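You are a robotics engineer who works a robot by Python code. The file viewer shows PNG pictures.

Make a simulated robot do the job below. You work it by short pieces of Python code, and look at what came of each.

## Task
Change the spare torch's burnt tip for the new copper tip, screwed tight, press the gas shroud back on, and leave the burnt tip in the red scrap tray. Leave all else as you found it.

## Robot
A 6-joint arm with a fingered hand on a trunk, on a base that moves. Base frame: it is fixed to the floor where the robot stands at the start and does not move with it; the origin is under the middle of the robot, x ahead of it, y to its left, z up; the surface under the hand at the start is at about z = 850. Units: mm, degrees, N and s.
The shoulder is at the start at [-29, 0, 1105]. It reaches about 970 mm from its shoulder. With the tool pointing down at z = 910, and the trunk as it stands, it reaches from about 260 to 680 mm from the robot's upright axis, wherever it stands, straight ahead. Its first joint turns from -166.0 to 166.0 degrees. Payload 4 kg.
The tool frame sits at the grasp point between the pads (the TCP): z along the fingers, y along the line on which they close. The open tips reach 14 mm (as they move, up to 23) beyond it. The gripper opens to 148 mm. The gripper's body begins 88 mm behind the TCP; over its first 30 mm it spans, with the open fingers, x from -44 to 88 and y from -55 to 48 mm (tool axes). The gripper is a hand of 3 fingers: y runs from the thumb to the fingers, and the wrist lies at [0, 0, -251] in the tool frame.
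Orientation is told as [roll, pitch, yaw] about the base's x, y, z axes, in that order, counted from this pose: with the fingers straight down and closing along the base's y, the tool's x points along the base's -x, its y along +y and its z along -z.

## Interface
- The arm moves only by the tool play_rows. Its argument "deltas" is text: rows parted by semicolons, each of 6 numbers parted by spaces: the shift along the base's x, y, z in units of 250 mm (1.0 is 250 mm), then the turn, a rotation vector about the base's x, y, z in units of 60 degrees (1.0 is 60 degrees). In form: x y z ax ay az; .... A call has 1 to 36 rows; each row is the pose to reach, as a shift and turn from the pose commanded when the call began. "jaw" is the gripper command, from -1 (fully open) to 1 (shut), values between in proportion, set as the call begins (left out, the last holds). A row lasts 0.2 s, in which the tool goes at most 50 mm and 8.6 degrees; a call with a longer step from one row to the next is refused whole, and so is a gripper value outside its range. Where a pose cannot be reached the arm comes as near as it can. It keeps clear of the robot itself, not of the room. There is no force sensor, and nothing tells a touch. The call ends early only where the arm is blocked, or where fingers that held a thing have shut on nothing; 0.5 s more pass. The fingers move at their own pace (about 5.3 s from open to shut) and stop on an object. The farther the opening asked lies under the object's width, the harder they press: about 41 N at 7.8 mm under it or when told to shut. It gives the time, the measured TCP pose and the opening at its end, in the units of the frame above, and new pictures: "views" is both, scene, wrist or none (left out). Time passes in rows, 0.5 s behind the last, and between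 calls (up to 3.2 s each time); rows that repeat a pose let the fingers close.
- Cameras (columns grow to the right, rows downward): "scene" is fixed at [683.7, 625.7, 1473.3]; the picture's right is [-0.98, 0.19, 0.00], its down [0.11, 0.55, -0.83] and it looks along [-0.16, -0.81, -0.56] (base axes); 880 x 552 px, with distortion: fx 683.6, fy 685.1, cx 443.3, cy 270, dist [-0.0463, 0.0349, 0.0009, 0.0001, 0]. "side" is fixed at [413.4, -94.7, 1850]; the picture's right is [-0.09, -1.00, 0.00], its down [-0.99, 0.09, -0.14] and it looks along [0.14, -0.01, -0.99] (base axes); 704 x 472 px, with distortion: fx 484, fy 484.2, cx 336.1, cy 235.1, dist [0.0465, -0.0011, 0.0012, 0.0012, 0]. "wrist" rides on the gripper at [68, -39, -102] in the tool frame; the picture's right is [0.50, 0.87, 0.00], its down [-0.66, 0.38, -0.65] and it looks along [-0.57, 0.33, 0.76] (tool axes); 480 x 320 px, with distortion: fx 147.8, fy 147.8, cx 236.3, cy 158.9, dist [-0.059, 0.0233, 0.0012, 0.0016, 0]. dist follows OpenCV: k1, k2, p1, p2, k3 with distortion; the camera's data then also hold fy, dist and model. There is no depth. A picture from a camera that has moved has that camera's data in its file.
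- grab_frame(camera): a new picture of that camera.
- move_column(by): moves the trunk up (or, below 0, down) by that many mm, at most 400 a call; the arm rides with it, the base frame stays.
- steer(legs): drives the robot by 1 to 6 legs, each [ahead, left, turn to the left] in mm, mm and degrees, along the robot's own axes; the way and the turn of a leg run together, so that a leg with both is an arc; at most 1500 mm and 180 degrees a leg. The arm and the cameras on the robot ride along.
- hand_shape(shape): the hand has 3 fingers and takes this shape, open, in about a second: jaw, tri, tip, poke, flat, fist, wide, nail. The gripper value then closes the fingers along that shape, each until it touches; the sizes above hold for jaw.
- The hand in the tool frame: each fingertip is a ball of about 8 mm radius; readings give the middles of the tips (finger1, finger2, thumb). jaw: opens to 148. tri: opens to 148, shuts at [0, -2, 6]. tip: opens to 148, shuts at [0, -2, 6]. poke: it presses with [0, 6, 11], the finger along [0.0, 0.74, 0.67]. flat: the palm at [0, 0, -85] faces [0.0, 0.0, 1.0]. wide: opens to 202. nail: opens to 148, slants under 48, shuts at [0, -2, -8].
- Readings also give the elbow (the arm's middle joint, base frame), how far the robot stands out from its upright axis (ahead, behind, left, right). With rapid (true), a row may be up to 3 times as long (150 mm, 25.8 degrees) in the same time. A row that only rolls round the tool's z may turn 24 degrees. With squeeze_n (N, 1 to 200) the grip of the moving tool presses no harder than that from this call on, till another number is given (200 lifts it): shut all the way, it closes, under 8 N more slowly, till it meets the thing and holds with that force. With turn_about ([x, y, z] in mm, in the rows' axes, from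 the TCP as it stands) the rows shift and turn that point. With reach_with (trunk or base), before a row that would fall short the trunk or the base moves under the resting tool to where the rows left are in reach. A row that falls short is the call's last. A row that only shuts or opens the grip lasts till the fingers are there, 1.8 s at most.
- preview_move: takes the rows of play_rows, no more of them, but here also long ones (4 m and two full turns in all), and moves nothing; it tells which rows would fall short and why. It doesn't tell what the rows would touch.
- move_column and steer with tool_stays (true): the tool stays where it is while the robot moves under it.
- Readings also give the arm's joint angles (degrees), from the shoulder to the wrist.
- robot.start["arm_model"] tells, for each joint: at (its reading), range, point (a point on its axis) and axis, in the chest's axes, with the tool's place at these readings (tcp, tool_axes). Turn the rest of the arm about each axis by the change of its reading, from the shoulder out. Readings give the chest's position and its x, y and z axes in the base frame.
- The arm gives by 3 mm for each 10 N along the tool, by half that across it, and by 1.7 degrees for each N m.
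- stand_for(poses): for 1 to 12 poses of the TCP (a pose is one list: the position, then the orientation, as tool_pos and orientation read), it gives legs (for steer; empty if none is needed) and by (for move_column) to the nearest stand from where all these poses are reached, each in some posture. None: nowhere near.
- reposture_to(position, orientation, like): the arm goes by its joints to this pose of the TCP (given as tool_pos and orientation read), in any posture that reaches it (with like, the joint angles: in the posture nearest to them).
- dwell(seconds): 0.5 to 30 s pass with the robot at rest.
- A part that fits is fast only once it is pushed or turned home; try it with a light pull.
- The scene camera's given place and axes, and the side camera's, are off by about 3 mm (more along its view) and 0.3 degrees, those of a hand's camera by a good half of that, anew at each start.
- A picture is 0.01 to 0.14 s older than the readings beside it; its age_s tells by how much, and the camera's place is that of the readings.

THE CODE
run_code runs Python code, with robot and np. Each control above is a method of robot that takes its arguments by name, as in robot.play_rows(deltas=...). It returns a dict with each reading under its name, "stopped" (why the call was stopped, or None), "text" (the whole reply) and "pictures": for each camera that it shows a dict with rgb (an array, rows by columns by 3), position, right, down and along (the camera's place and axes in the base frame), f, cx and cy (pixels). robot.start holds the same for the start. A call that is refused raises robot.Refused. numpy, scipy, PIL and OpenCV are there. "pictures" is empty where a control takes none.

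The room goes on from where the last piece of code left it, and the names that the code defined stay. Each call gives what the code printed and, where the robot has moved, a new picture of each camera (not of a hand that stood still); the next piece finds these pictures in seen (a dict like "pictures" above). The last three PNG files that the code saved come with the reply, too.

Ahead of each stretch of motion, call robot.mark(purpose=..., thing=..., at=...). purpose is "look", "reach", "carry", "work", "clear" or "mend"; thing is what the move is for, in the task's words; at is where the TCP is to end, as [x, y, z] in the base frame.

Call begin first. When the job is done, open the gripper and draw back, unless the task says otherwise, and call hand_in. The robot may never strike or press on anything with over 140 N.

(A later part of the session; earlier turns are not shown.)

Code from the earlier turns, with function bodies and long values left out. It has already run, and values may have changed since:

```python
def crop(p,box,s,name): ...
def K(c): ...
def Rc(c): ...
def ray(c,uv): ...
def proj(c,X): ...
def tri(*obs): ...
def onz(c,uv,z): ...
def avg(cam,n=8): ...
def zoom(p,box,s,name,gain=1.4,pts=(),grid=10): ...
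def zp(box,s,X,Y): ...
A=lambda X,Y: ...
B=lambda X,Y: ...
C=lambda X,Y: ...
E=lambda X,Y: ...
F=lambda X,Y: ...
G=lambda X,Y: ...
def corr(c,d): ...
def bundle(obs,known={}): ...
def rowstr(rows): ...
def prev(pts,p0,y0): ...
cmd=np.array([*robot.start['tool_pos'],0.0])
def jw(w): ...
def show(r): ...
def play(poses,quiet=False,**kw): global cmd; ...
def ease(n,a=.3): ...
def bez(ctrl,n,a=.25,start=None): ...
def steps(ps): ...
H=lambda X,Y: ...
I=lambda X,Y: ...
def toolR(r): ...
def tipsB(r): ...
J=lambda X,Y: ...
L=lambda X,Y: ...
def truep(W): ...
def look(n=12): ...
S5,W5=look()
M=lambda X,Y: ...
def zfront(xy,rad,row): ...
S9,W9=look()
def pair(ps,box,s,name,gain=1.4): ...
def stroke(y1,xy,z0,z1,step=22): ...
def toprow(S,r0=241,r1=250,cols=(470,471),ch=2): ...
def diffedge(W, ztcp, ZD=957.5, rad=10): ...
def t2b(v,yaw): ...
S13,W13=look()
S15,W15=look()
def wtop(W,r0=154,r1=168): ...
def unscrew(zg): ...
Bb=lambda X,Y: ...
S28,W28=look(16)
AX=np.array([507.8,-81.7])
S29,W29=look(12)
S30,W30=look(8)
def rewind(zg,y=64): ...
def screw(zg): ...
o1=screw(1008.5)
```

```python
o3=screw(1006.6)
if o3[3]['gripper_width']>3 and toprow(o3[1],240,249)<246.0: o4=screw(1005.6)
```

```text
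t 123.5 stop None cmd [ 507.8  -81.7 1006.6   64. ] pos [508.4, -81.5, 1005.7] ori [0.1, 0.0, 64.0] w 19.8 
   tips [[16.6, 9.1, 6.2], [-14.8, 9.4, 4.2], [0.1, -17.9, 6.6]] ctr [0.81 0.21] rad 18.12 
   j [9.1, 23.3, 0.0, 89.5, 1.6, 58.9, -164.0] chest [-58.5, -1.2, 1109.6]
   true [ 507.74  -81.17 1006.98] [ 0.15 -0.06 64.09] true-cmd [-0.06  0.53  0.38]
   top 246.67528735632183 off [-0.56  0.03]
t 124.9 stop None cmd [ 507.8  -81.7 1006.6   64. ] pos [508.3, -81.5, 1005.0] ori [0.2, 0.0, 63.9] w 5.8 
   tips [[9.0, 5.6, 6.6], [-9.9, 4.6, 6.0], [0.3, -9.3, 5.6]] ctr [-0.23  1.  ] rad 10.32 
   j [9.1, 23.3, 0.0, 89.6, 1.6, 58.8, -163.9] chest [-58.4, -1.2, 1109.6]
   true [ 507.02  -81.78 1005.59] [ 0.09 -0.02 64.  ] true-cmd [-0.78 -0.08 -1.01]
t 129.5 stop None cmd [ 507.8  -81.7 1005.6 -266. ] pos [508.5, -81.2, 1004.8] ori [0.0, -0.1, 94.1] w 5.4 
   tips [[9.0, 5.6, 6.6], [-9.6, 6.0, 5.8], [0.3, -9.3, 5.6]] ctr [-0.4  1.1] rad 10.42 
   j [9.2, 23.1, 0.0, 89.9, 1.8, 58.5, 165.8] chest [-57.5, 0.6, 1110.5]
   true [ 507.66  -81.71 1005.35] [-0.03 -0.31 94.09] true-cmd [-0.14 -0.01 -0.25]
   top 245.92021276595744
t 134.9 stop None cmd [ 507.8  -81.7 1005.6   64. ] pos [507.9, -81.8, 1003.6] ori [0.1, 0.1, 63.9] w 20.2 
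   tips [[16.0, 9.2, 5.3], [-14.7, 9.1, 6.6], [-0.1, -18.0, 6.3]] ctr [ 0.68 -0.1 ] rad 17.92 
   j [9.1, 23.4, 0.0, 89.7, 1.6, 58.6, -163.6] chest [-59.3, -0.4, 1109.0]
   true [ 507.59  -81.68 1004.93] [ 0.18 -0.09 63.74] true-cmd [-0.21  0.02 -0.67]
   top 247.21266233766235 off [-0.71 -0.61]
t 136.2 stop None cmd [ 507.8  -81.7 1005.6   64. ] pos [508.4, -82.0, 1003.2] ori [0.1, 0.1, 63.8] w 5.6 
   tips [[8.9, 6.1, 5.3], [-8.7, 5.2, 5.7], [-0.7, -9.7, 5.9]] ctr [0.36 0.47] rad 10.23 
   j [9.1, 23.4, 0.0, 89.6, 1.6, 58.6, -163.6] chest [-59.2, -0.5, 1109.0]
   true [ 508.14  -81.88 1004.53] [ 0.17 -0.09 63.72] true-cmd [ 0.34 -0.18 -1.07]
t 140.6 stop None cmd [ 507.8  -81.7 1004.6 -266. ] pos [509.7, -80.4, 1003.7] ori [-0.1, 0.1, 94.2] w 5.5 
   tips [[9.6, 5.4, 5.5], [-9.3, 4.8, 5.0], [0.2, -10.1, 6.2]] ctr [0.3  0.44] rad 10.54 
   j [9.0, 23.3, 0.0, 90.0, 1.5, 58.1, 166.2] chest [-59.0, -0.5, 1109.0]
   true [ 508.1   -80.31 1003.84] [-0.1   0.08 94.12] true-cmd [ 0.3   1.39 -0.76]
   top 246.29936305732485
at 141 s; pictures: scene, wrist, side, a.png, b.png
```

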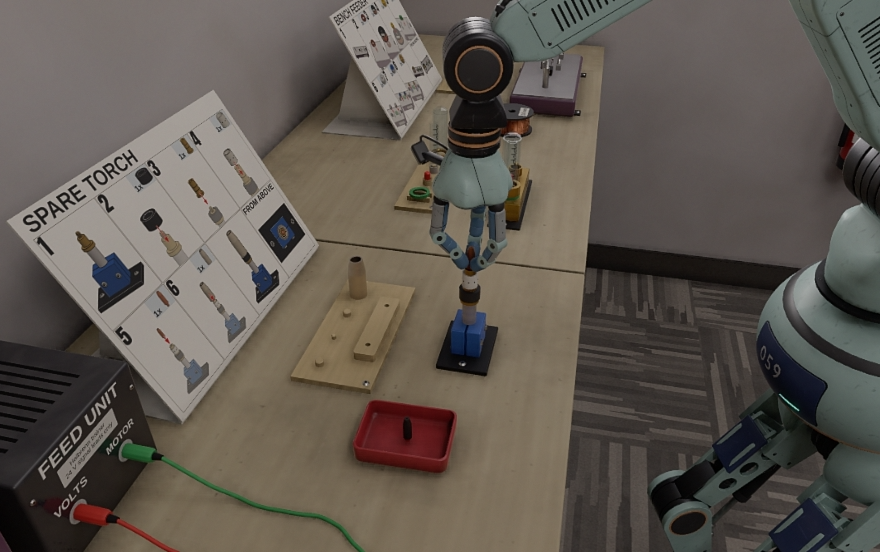

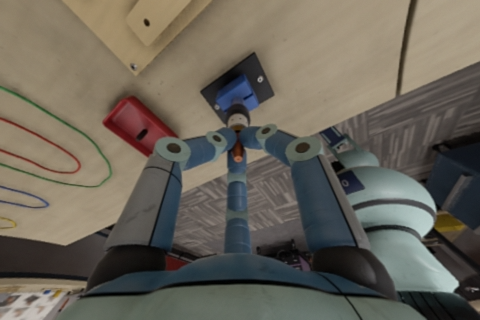

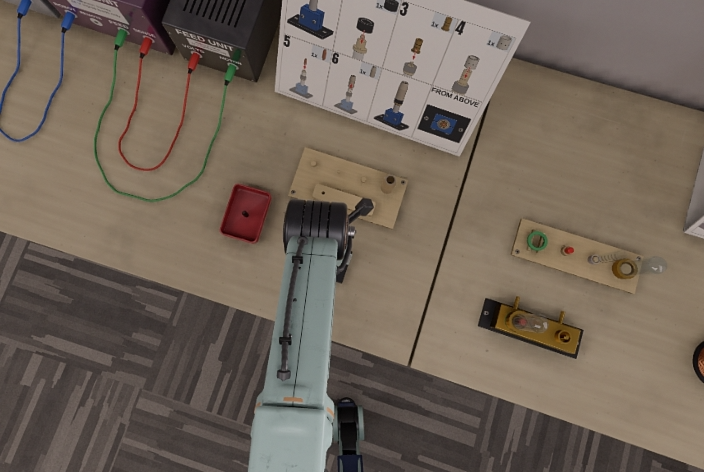

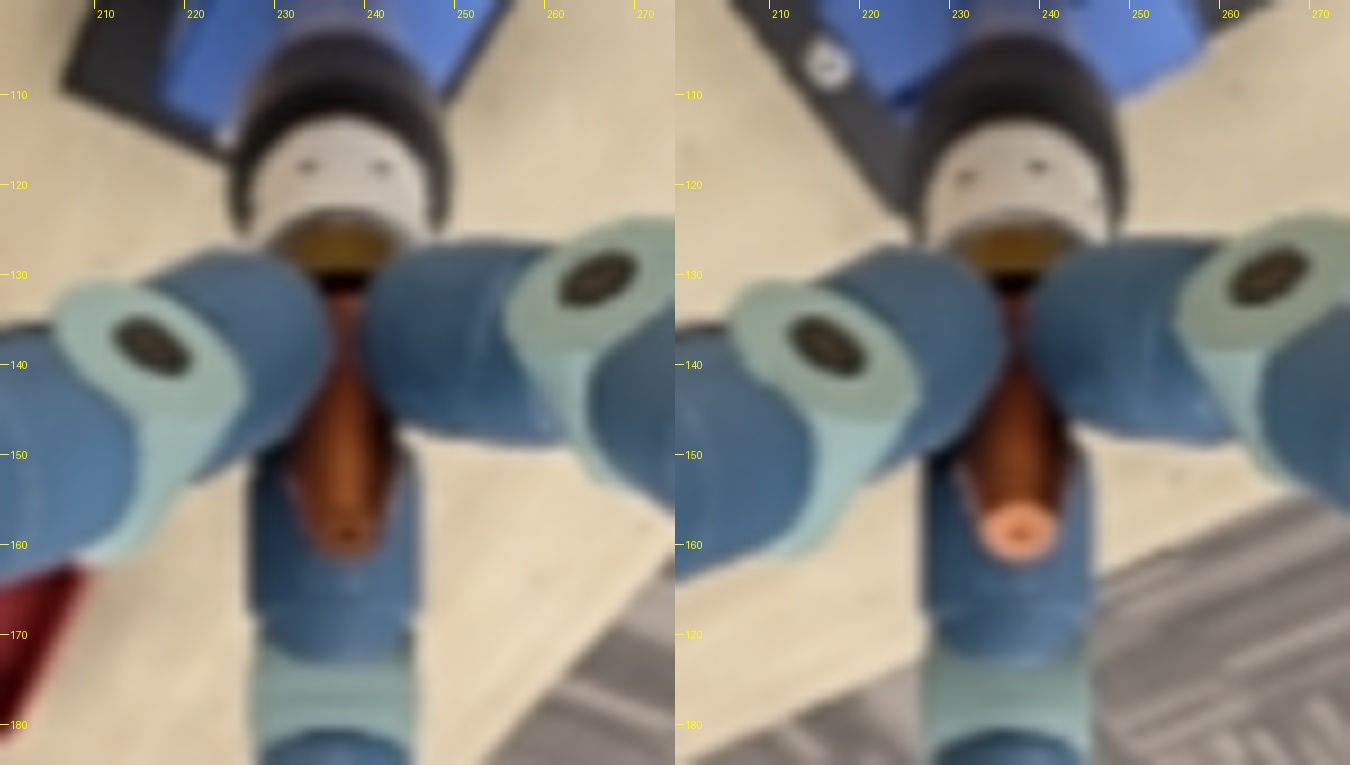

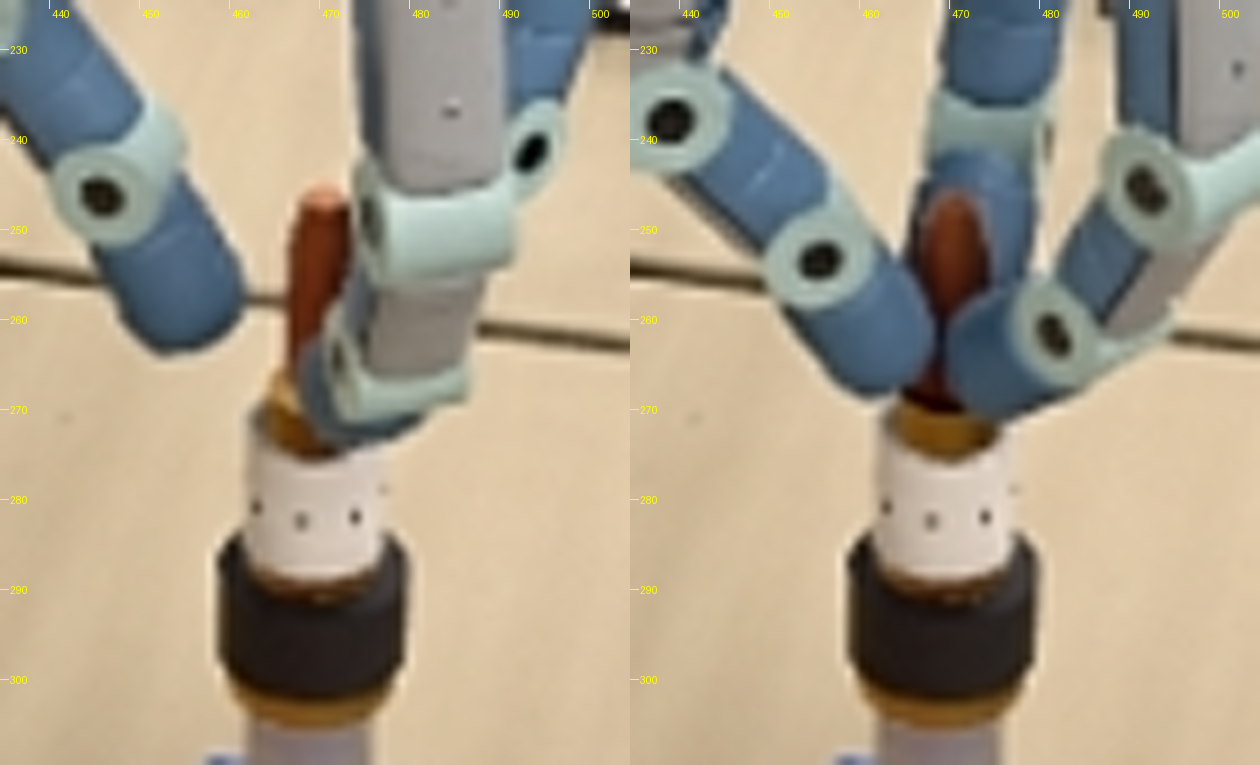

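```python
from scipy import ndimage as ndi
def dots(W):
    a=W['f32']; out=[]
    for (u,v) in ((216,138),(265,131)):
        sub=a[v-9:v+10,u-11:u+12]; g=ndi.gaussian_filter(sub[...,1],1.5)-ndi.gaussian_filter(sub[...,1],5)
        m=(g<g[3:-3,3:-3].min()*.5)&(sub[...,0]>sub[...,2]*.8); lab,n=ndi.label(m)
        if n==0: out+= [np.nan]*2; continue
        k=1+np.argmax(ndi.sum(m,lab,range(1,n+1))); cy,cx=ndi.center_of_mass(-g*(lab==k)); out+=[cx+u-11,cy+v-9]
    return np.array(out)
print(dots(W9),dots(W13),dots(W15),dots(o3[2]),dots(o4[2]))
S31,W31=rewind(1004.6)
play([cmd.copy()],jaw=1,squeeze_n=20)
S32,W32=look(8); print(dots(W32))
robot.mark(purpose='work',thing='new copper tip',at=[*AX,1004])
play(stroke(-134,AX,1004.1,1004.1,20))
S33,W33=look(8); print(dots(W33),toprow(S33,242,251))
pair([W32,W33],(200,100,275,185),9,'a.png',1.5); pair([S32,S33],(435,225,505,310),9,'b.png',1.7)
```

```text
[216.65 139.07 266.58 129.05] [214.07 136.95 263.97 130.72] [213.93 137.25 263.62 130.62] [215.5  137.89 264.7  130.44] [216.42 138.08 265.51 130.  ]
t 146.2 stop None cmd [ 507.8  -81.7 1004.6   64. ] pos [507.5, -81.2, 1004.2] ori [-0.2, -0.1, 64.0] w 20.0 
   tips [[16.2, 9.3, 5.9], [-15.6, 9.1, 6.1], [0.0, -18.2, 5.9]] ctr [0.36 0.11] rad 18.31 
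   j [9.1, 23.1, 0.0, 90.2, 1.7, 58.0, -163.9] chest [-59.4, -0.4, 1109.0]
   true [ 507.93  -80.25 1005.96] [-0.14 -0.22 64.02] true-cmd [0.13 1.45 1.36]
   top 247.57142857142858 off [-0.13  0.02]
t 147.8 stop None cmd [ 507.8  -81.7 1004.6   64. ] pos [506.8, -81.5, 1003.1] ori [-0.2, -0.1, 64.0] w 7.0 
   tips [[8.0, 4.7, 4.5], [-9.2, 5.0, 5.9], [0.3, -10.1, 5.1]] ctr [-0.69 -0.18] rad 9.97 
   j [9.1, 23.2, 0.0, 90.2, 1.7, 58.0, -163.9] chest [-59.1, -0.4, 1108.9]
   true [ 507.59  -79.63 1003.6 ] [-0.11 -0.15 63.97] true-cmd [-0.21  2.07 -1.  ]
[214.79 137.87 264.31 130.83]
t 151.2 stop None cmd [ 507.8  -81.7 1004.1 -134. ] pos [507.3, -81.1, 1002.8] ori [0.3, -0.1, -133.9] w 6.9 
   tips [[8.0, 4.7, 4.5], [-9.2, 5.0, 5.9], [0.3, -10.1, 5.1]] ctr [-0.69 -0.18] rad 9.97 
   j [8.9, 23.2, 0.0, 90.1, 1.3, 58.0, 34.4] chest [-59.0, -0.4, 1109.0]
   true [ 506.13  -81.26 1003.22] [   0.22   -0.14 -134.  ] true-cmd [-1.67  0.44 -0.88]
[215.11 137.81 264.48 131.01] 246.49642857142857
at 151 s; pictures: scene, wrist, side, a.png, b.png
```

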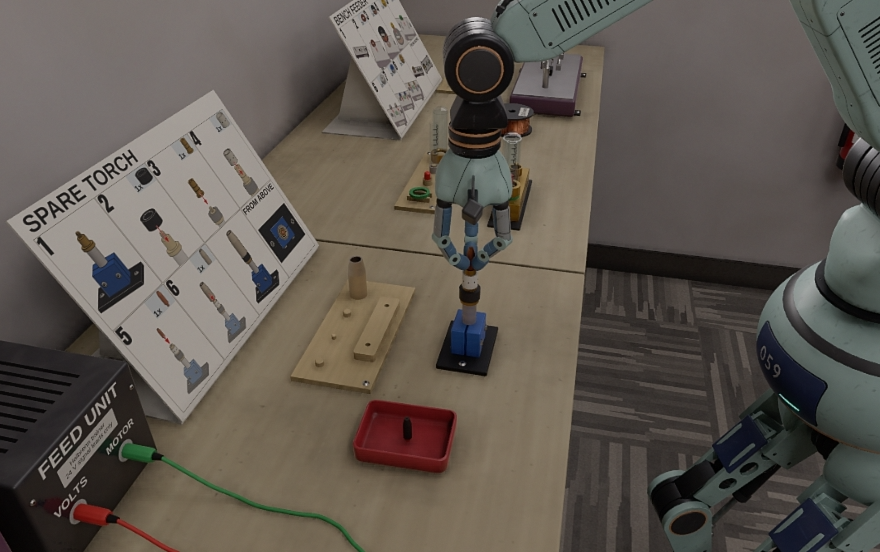

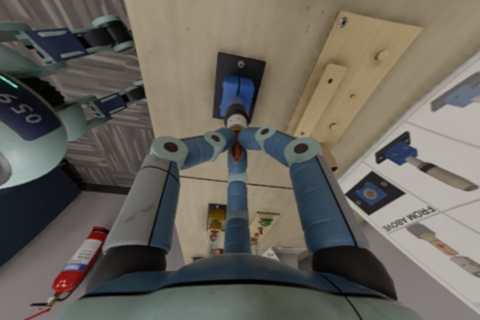

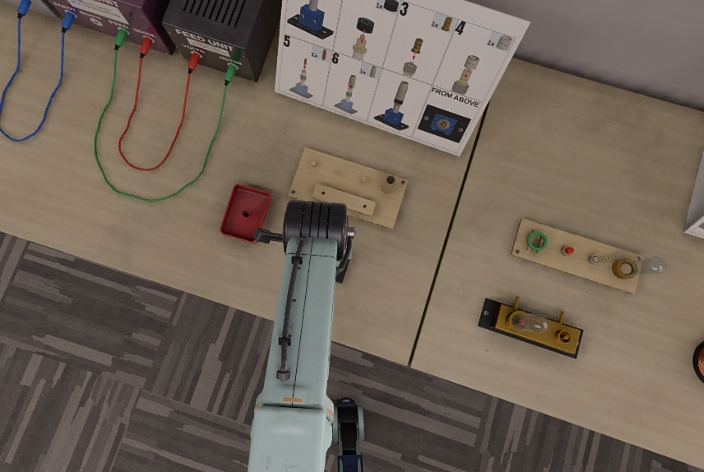

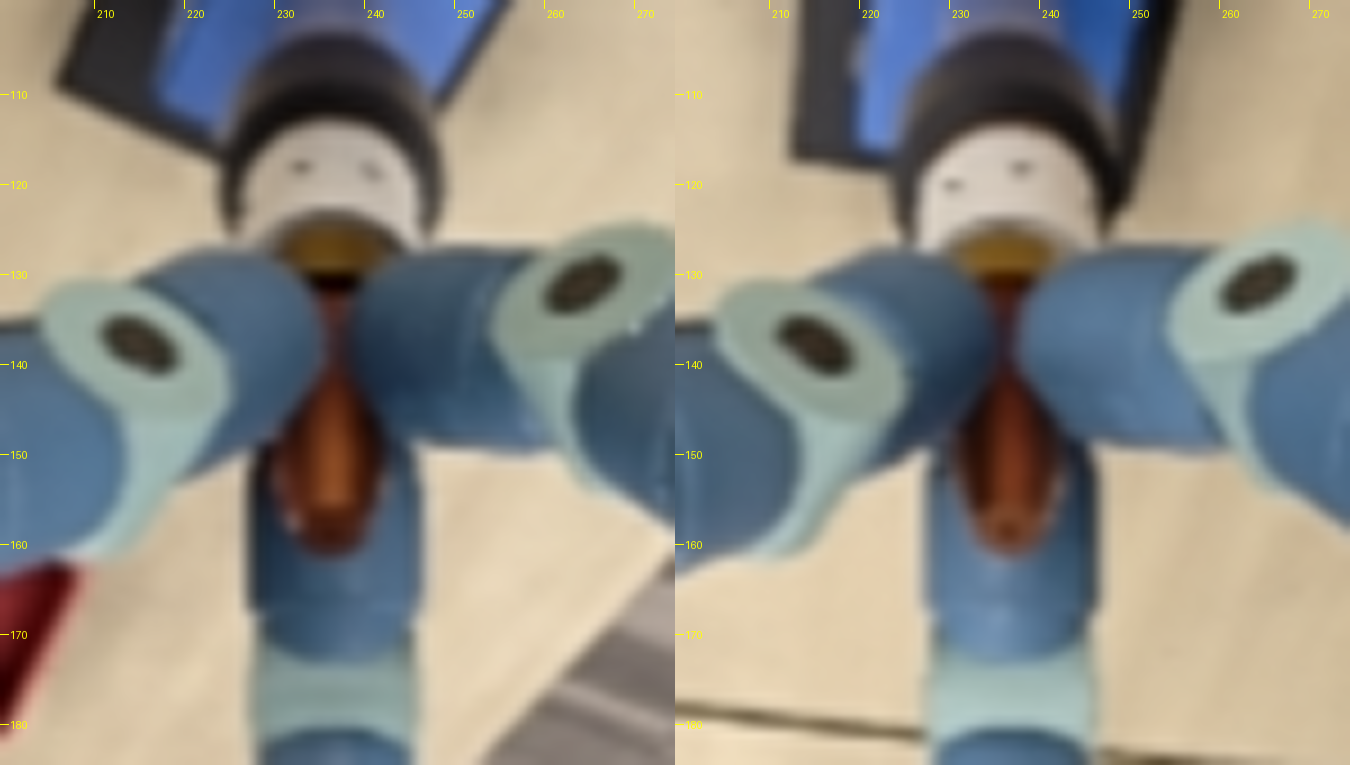

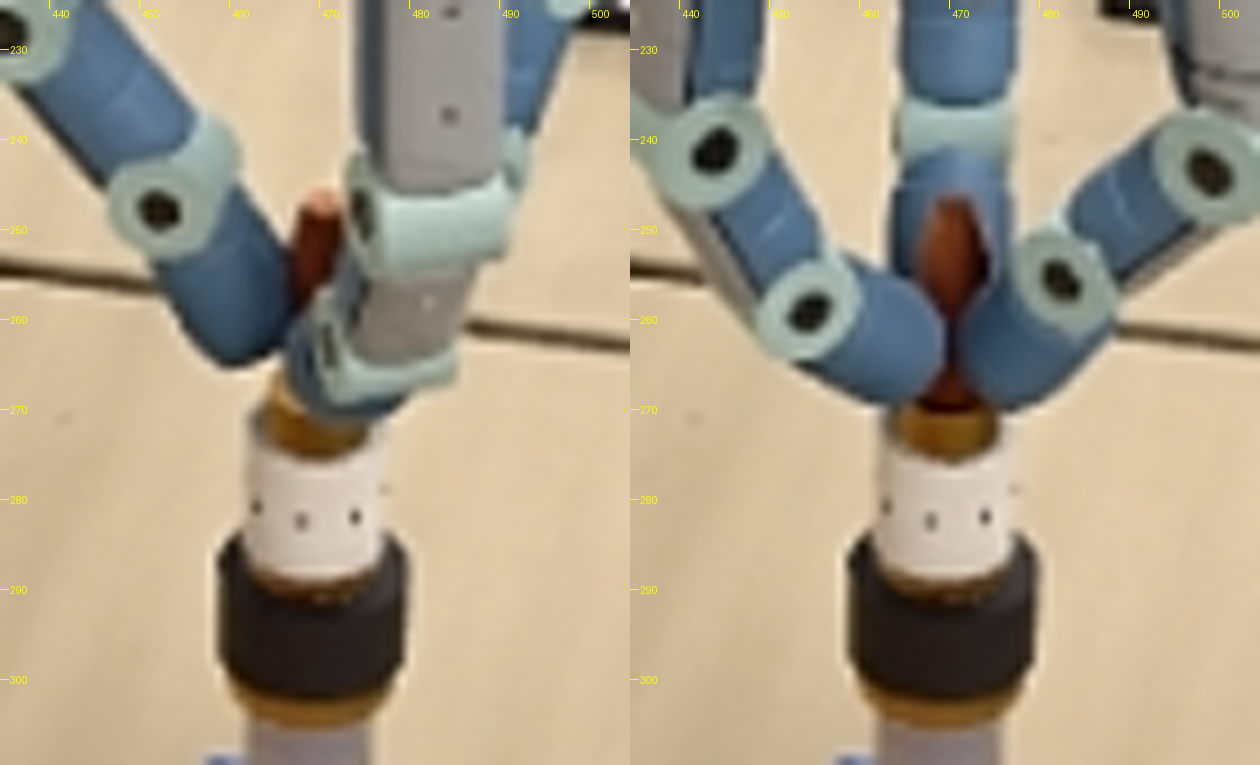

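```python
def turn(dy,n,**kw):
    y0=cmd[3]; return play([[*cmd[:3],y0+dy*(i+1)/n] for i in range(n)],**kw)
turn(-60,5)
S34,W34=look(10); print(dots(W34),toprow(S34,242,251))
pair([W33,W34],(200,100,275,185),9,'a.png',1.5); pair([S33,S34],(435,225,505,310),9,'b.png',1.7)
```

```text
t 152.7 stop None cmd [ 507.8  -81.7 1004.1 -194. ] pos [506.6, -81.0, 1002.8] ori [0.2, 0.2, 165.8] w 6.4 
   tips [[9.6, 1.9, 4.8], [-7.2, 6.8, 5.0], [0.3, -10.1, 5.1]] ctr [-0.12 -0.17] rad 9.94 
   j [8.9, 23.2, 0.0, 90.3, 1.5, 58.0, 94.4] chest [-59.2, -0.6, 1109.0]
   true [ 506.79  -79.94 1003.67] [  0.04   0.05 165.82] true-cmd [-1.01  1.76 -0.43]
[214.8  137.83 262.98 127.95] 241.37437810945275
at 153 s; pictures: scene, wrist, side, a.png, b.png
```

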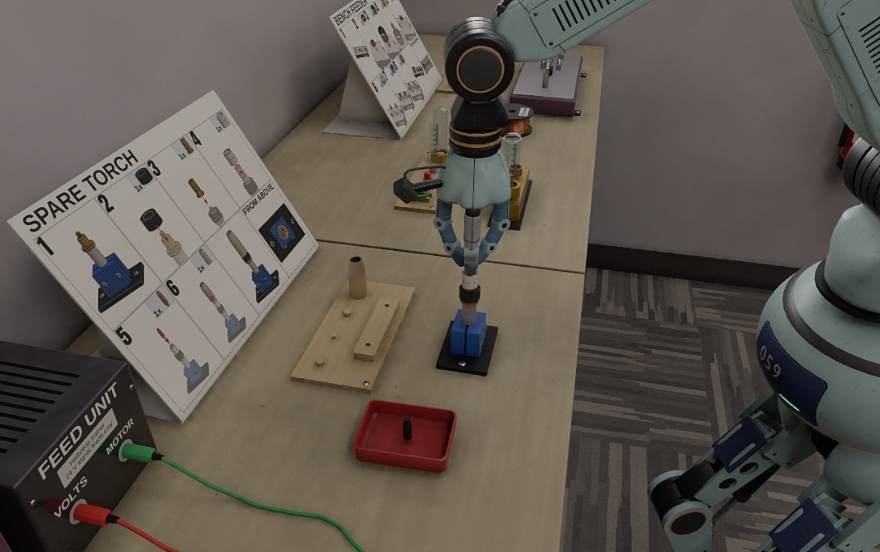

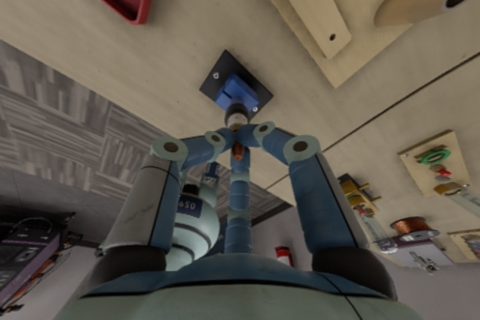

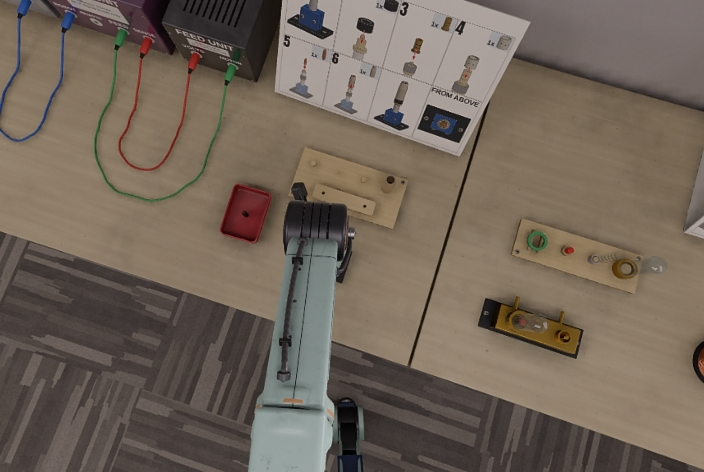

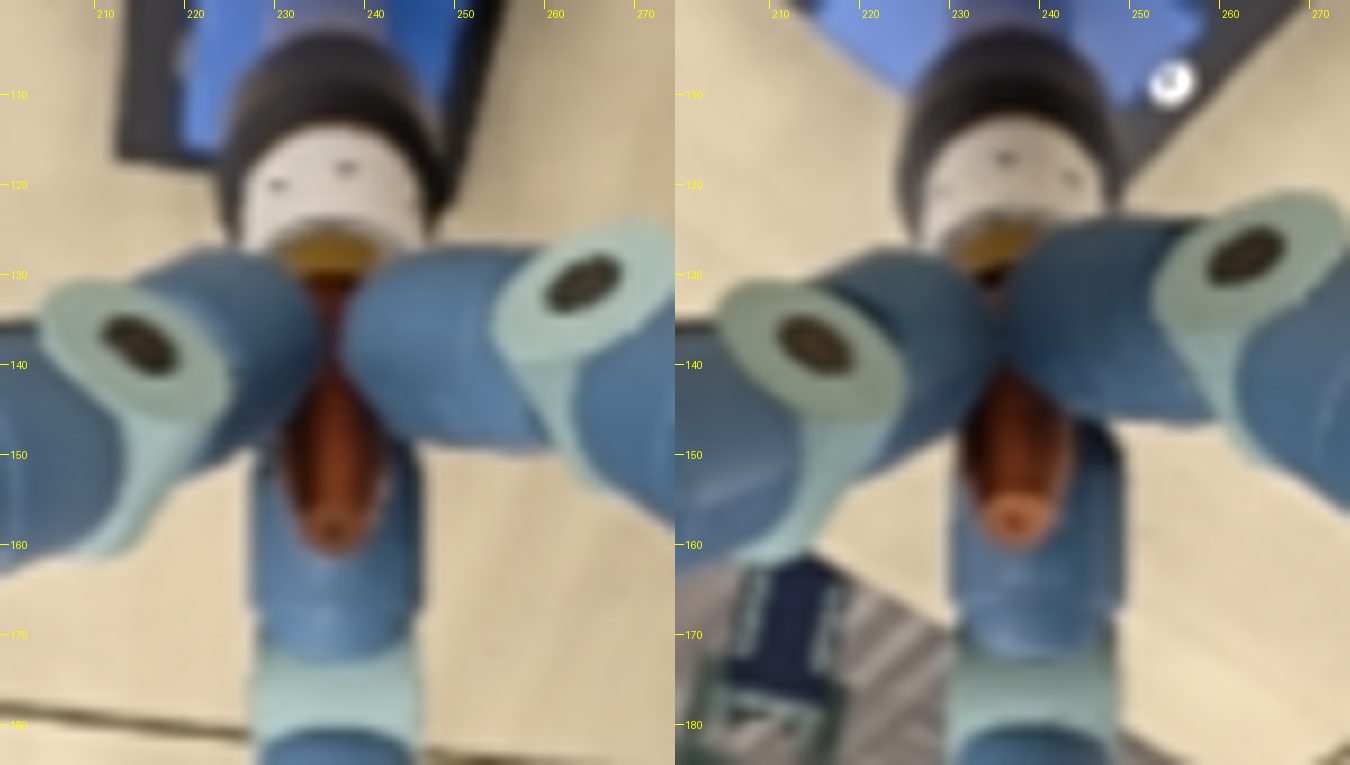

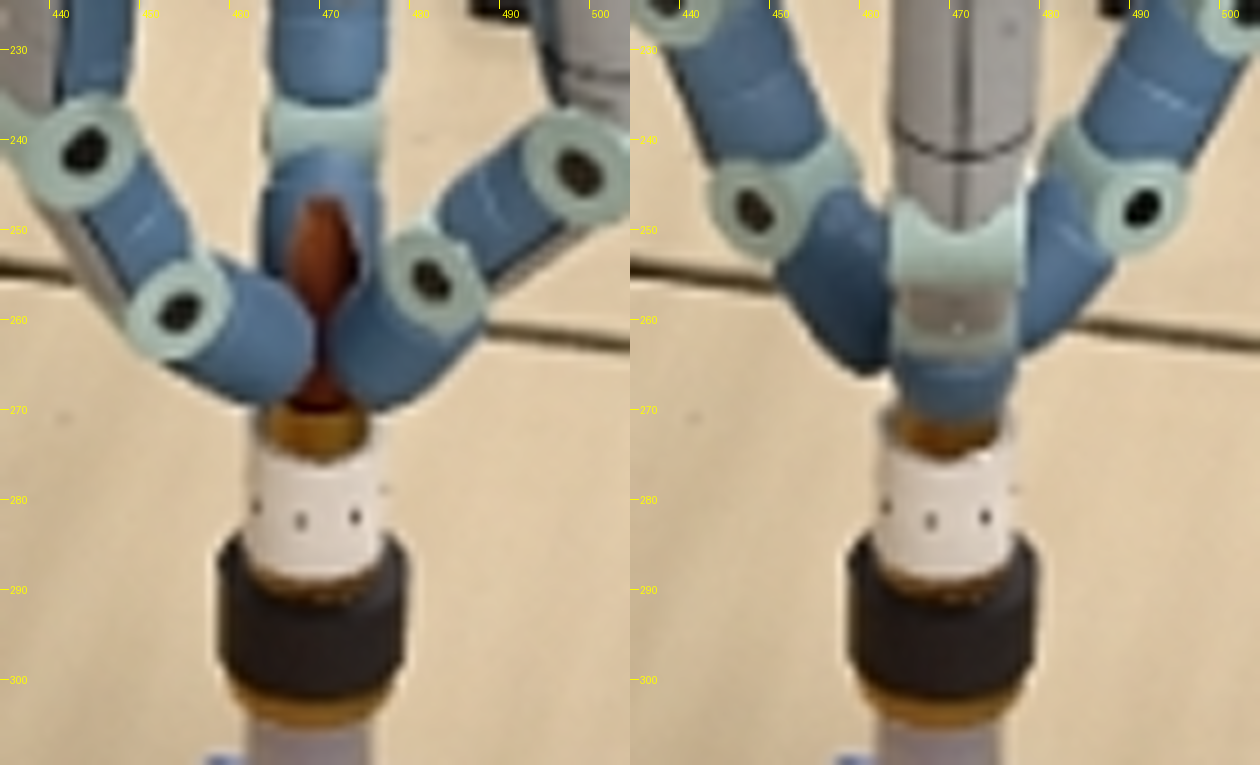

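```python
turn(-25,3)
S35,W35=look(10); print(dots(W35))
pair([W34,W35],(200,100,275,185),9,'a.png',1.5); pair([S34,S35],(435,225,505,310),9,'b.png',1.7)
```

```text
t 153.7 stop None cmd [ 507.8  -81.7 1004.1 -219. ] pos [507.2, -81.6, 1002.9] ori [0.1, -0.3, 141.0] w 6.4 
   tips [[9.6, 1.9, 4.8], [-7.2, 6.8, 5.0], [0.3, -10.1, 5.1]] ctr [-0.12 -0.17] rad 9.94 
   j [9.1, 23.4, 0.0, 89.9, 1.7, 58.5, 119.1] chest [-58.9, -0.2, 1109.0]
   true [ 507.02  -81.11 1003.54] [  0.11  -0.22 140.84] true-cmd [-0.78  0.59 -0.56]
[214.89 137.9  262.17 128.63]
at 154 s; pictures: scene, wrist, side, a.png, b.png
```

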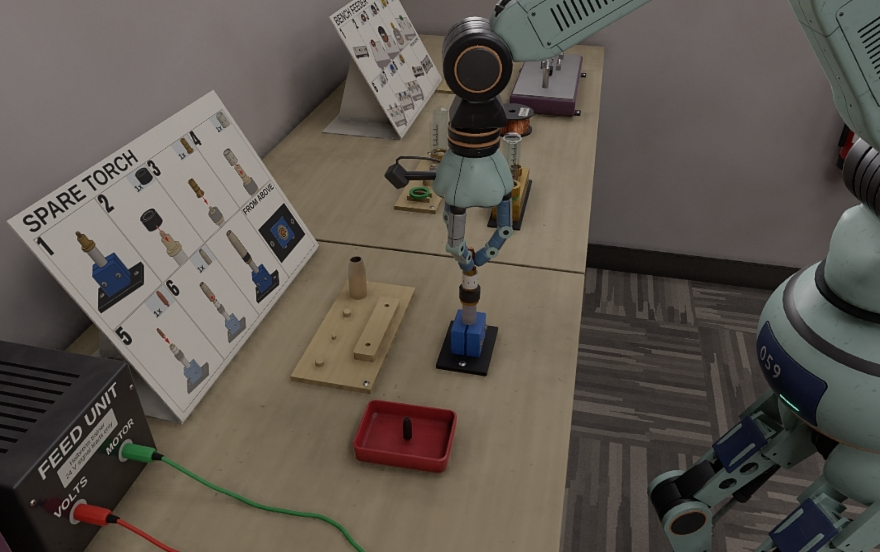

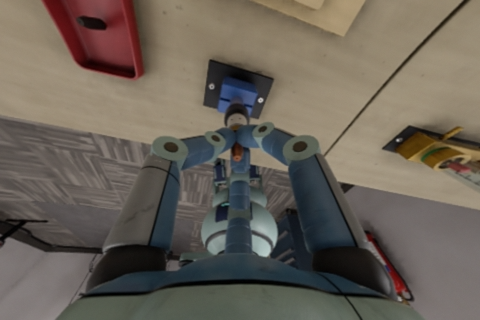

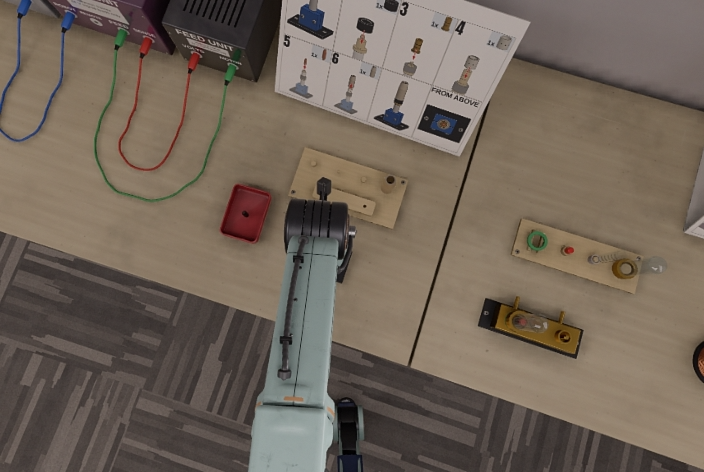

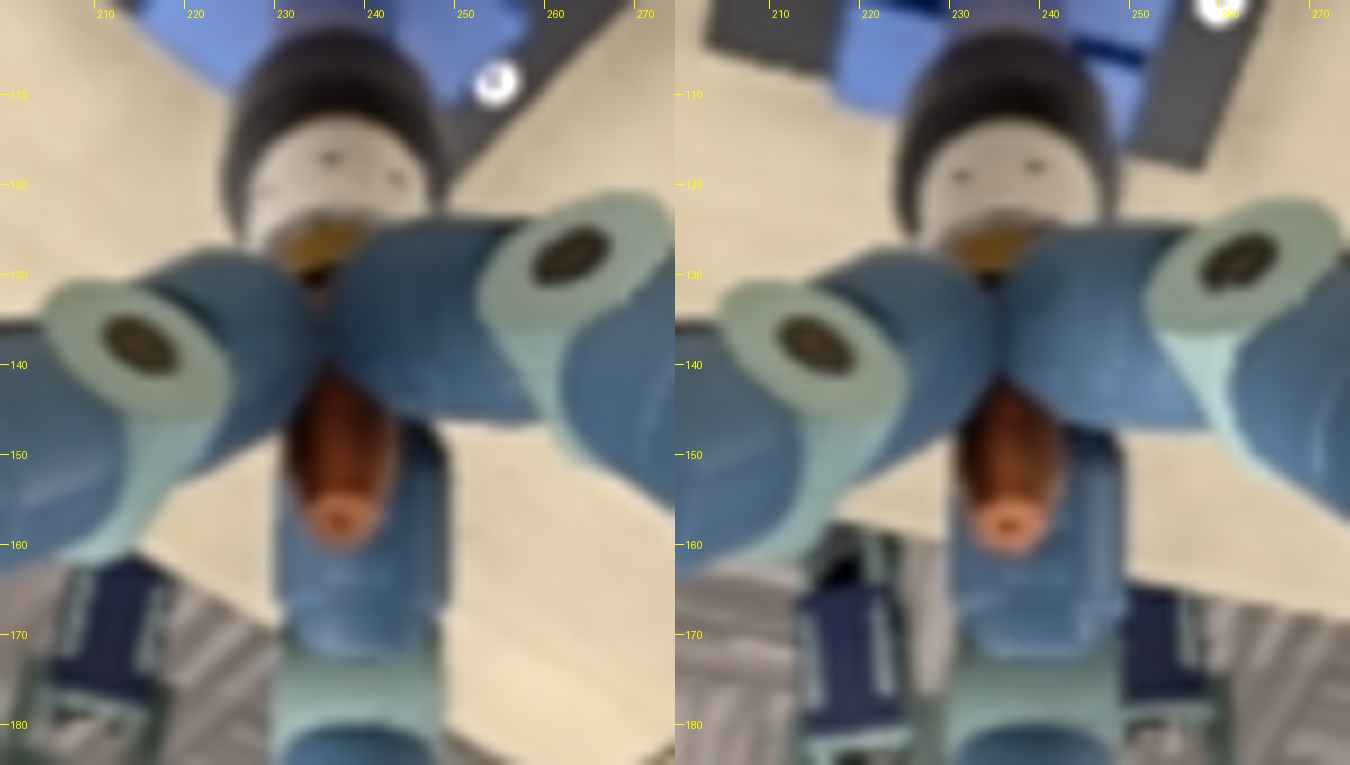

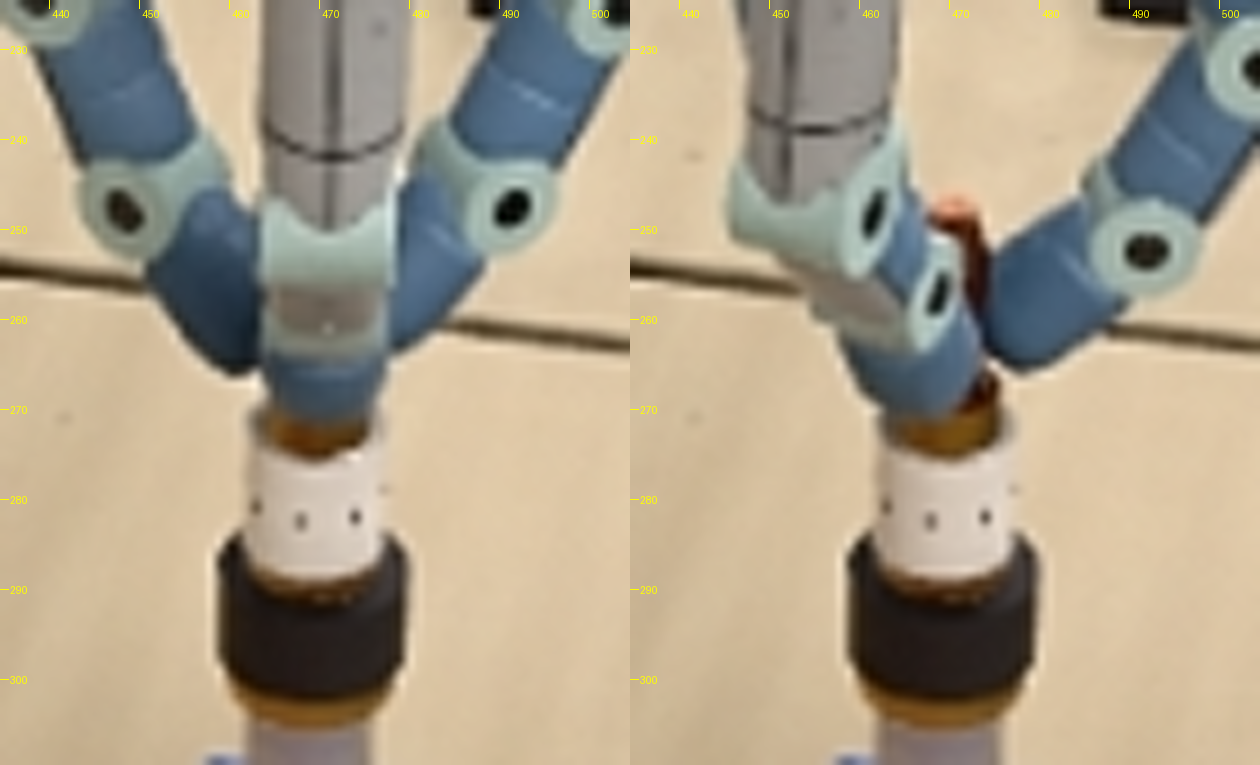

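```python
y0=cmd[3]
play([[*cmd[:3],y0+d] for d in (-1,-7,-15,-23)],jaw=1,squeeze_n=30)
S36,W36=look(10); print(dots(W36))
pair([W35,W36],(200,100,275,185),9,'a.png',1.5); pair([S35,S36],(435,225,505,310),9,'b.png',1.7)
```

```text
t 155.0 stop None cmd [ 507.8  -81.7 1004.1 -242. ] pos [509.7, -83.9, 1002.4] ori [-0.1, -0.1, 118.0] w 6.0 
   tips [[7.1, 0.3, 3.7], [-5.7, 8.9, 5.2], [0.1, -8.8, 5.1]] ctr [-2.23  0.24] rad 9.33 
   j [9.3, 23.4, 0.0, 89.9, 1.8, 58.1, 141.8] chest [-57.7, -0.5, 1110.7]
   true [ 508.08  -84.09 1002.17] [ -0.    -0.15 118.05] true-cmd [ 0.28 -2.39 -1.93]
[215.66 138.52 257.54 130.69]
at 155 s; pictures: scene, wrist, side, a.png, b.png
```

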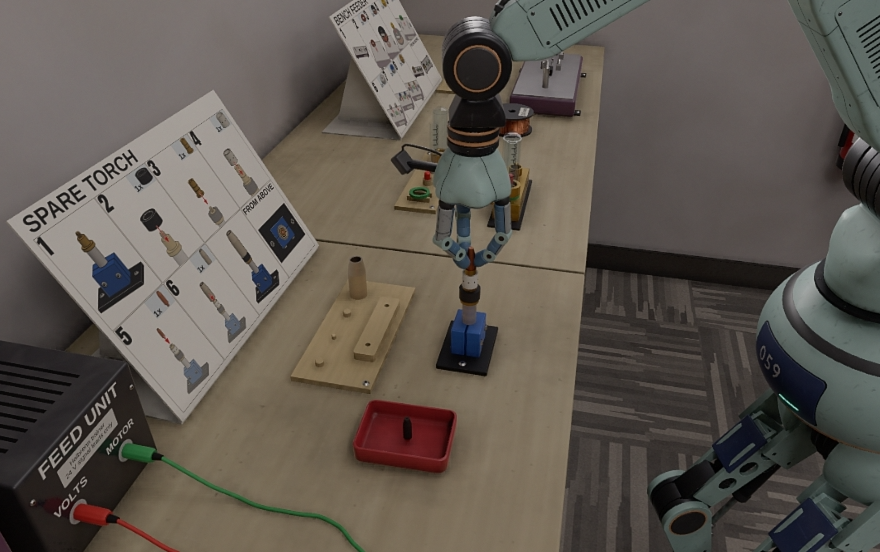

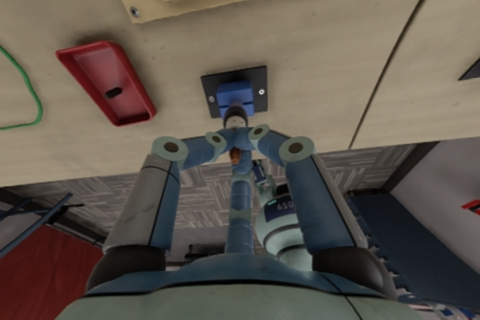

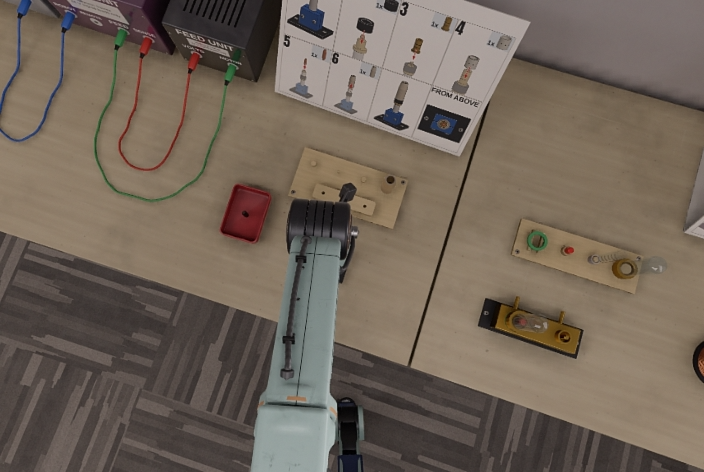

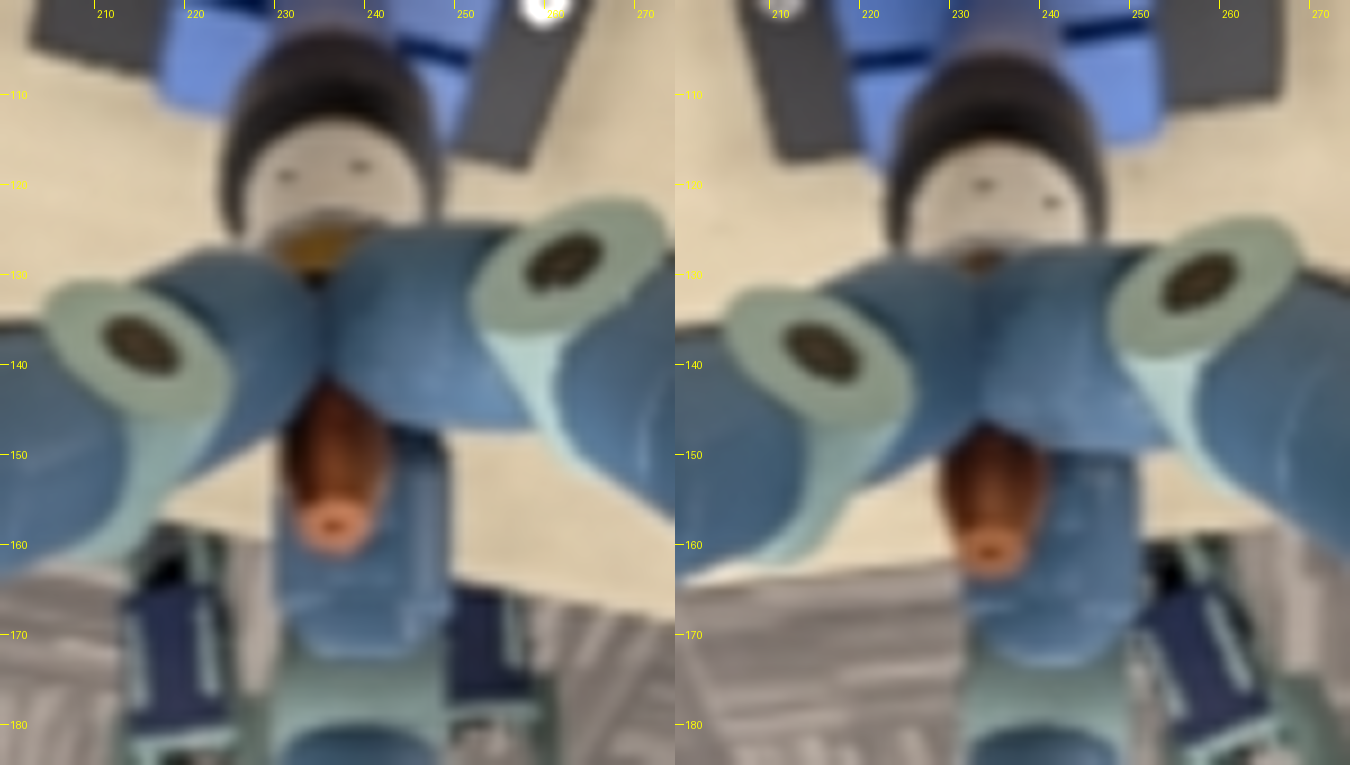

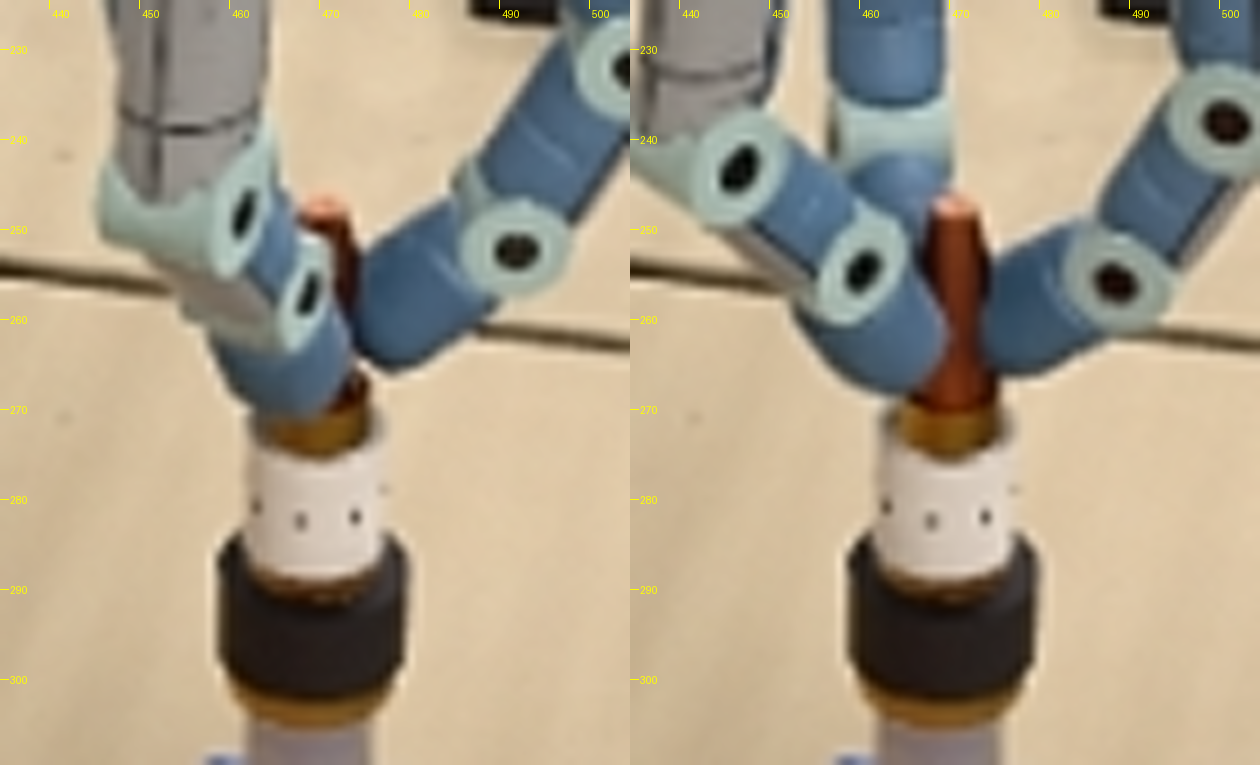

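```python
robot.mark(purpose='clear',thing='new copper tip',at=[*AX,1040])
play([cmd.copy()]*2+[[*AX,1009,-245],[*AX,1022,-250],[*AX,1040,-254]],jaw=jw(38))
S37,W37=look(12)
robot.mark(purpose='reach',thing='gas shroud',at=[646,-227.3,896])
ps=bez([[515,-90,1100,-254],[646,-227.3,1080,-254],[646,-227.3,938,-254]],12); print(steps(ps))
play(ps)
S38,W38=look(12); S38=avg('scene',10)
pair([S5,S38],(452,240,488,296),16,'a.png',1.7); zoom(S38,(305,195,425,325),7,'b.png'); pair([W37,W38],(195,90,280,185),8,'c.png',gain=1.3)
print(toprow(S38))
```

```text
t 157.9 stop None cmd [ 507.8  -81.7 1040.  -254. ] pos [506.9, -81.3, 1039.1] ori [-0.3, 0.0, 105.9] w 38.4 
   tips [[23.9, 13.5, 6.8], [-22.8, 13.2, 6.1], [-0.2, -27.1, 6.2]] ctr [ 0.64 -0.14] rad 26.97 
   j [9.3, 20.8, 0.0, 87.9, 1.7, 62.7, 154.1] chest [-59.1, 0.6, 1110.2]
   true [ 505.76  -82.2  1039.08] [ -0.24  -0.03 105.79] true-cmd [-2.04 -0.5  -0.92]
(12, np.float64(34.898230888240185), np.float64(1.1368683772161603e-13))
t 160.7 stop None cmd [ 646.  -227.3  938.  -254. ] pos [644.9, -226.9, 937.4] ori [-0.2, -0.1, 105.9] w 38.4 
   tips [[23.9, 13.5, 6.8], [-22.8, 13.2, 6.1], [-0.2, -27.1, 6.2]] ctr [ 0.64 -0.14] rad 26.97 
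   j [19.1, 61.2, 0.0, 29.3, 3.0, 81.2, 144.8] chest [-59.1, 0.6, 1110.2]
   true [ 643.64 -226.13  936.8 ] [ -0.1   -0.14 105.93] true-cmd [-2.36  1.17 -1.2 ]
248.2714631197098
at 161 s; pictures: scene, wrist, side, a.png, b.png, c.png
```

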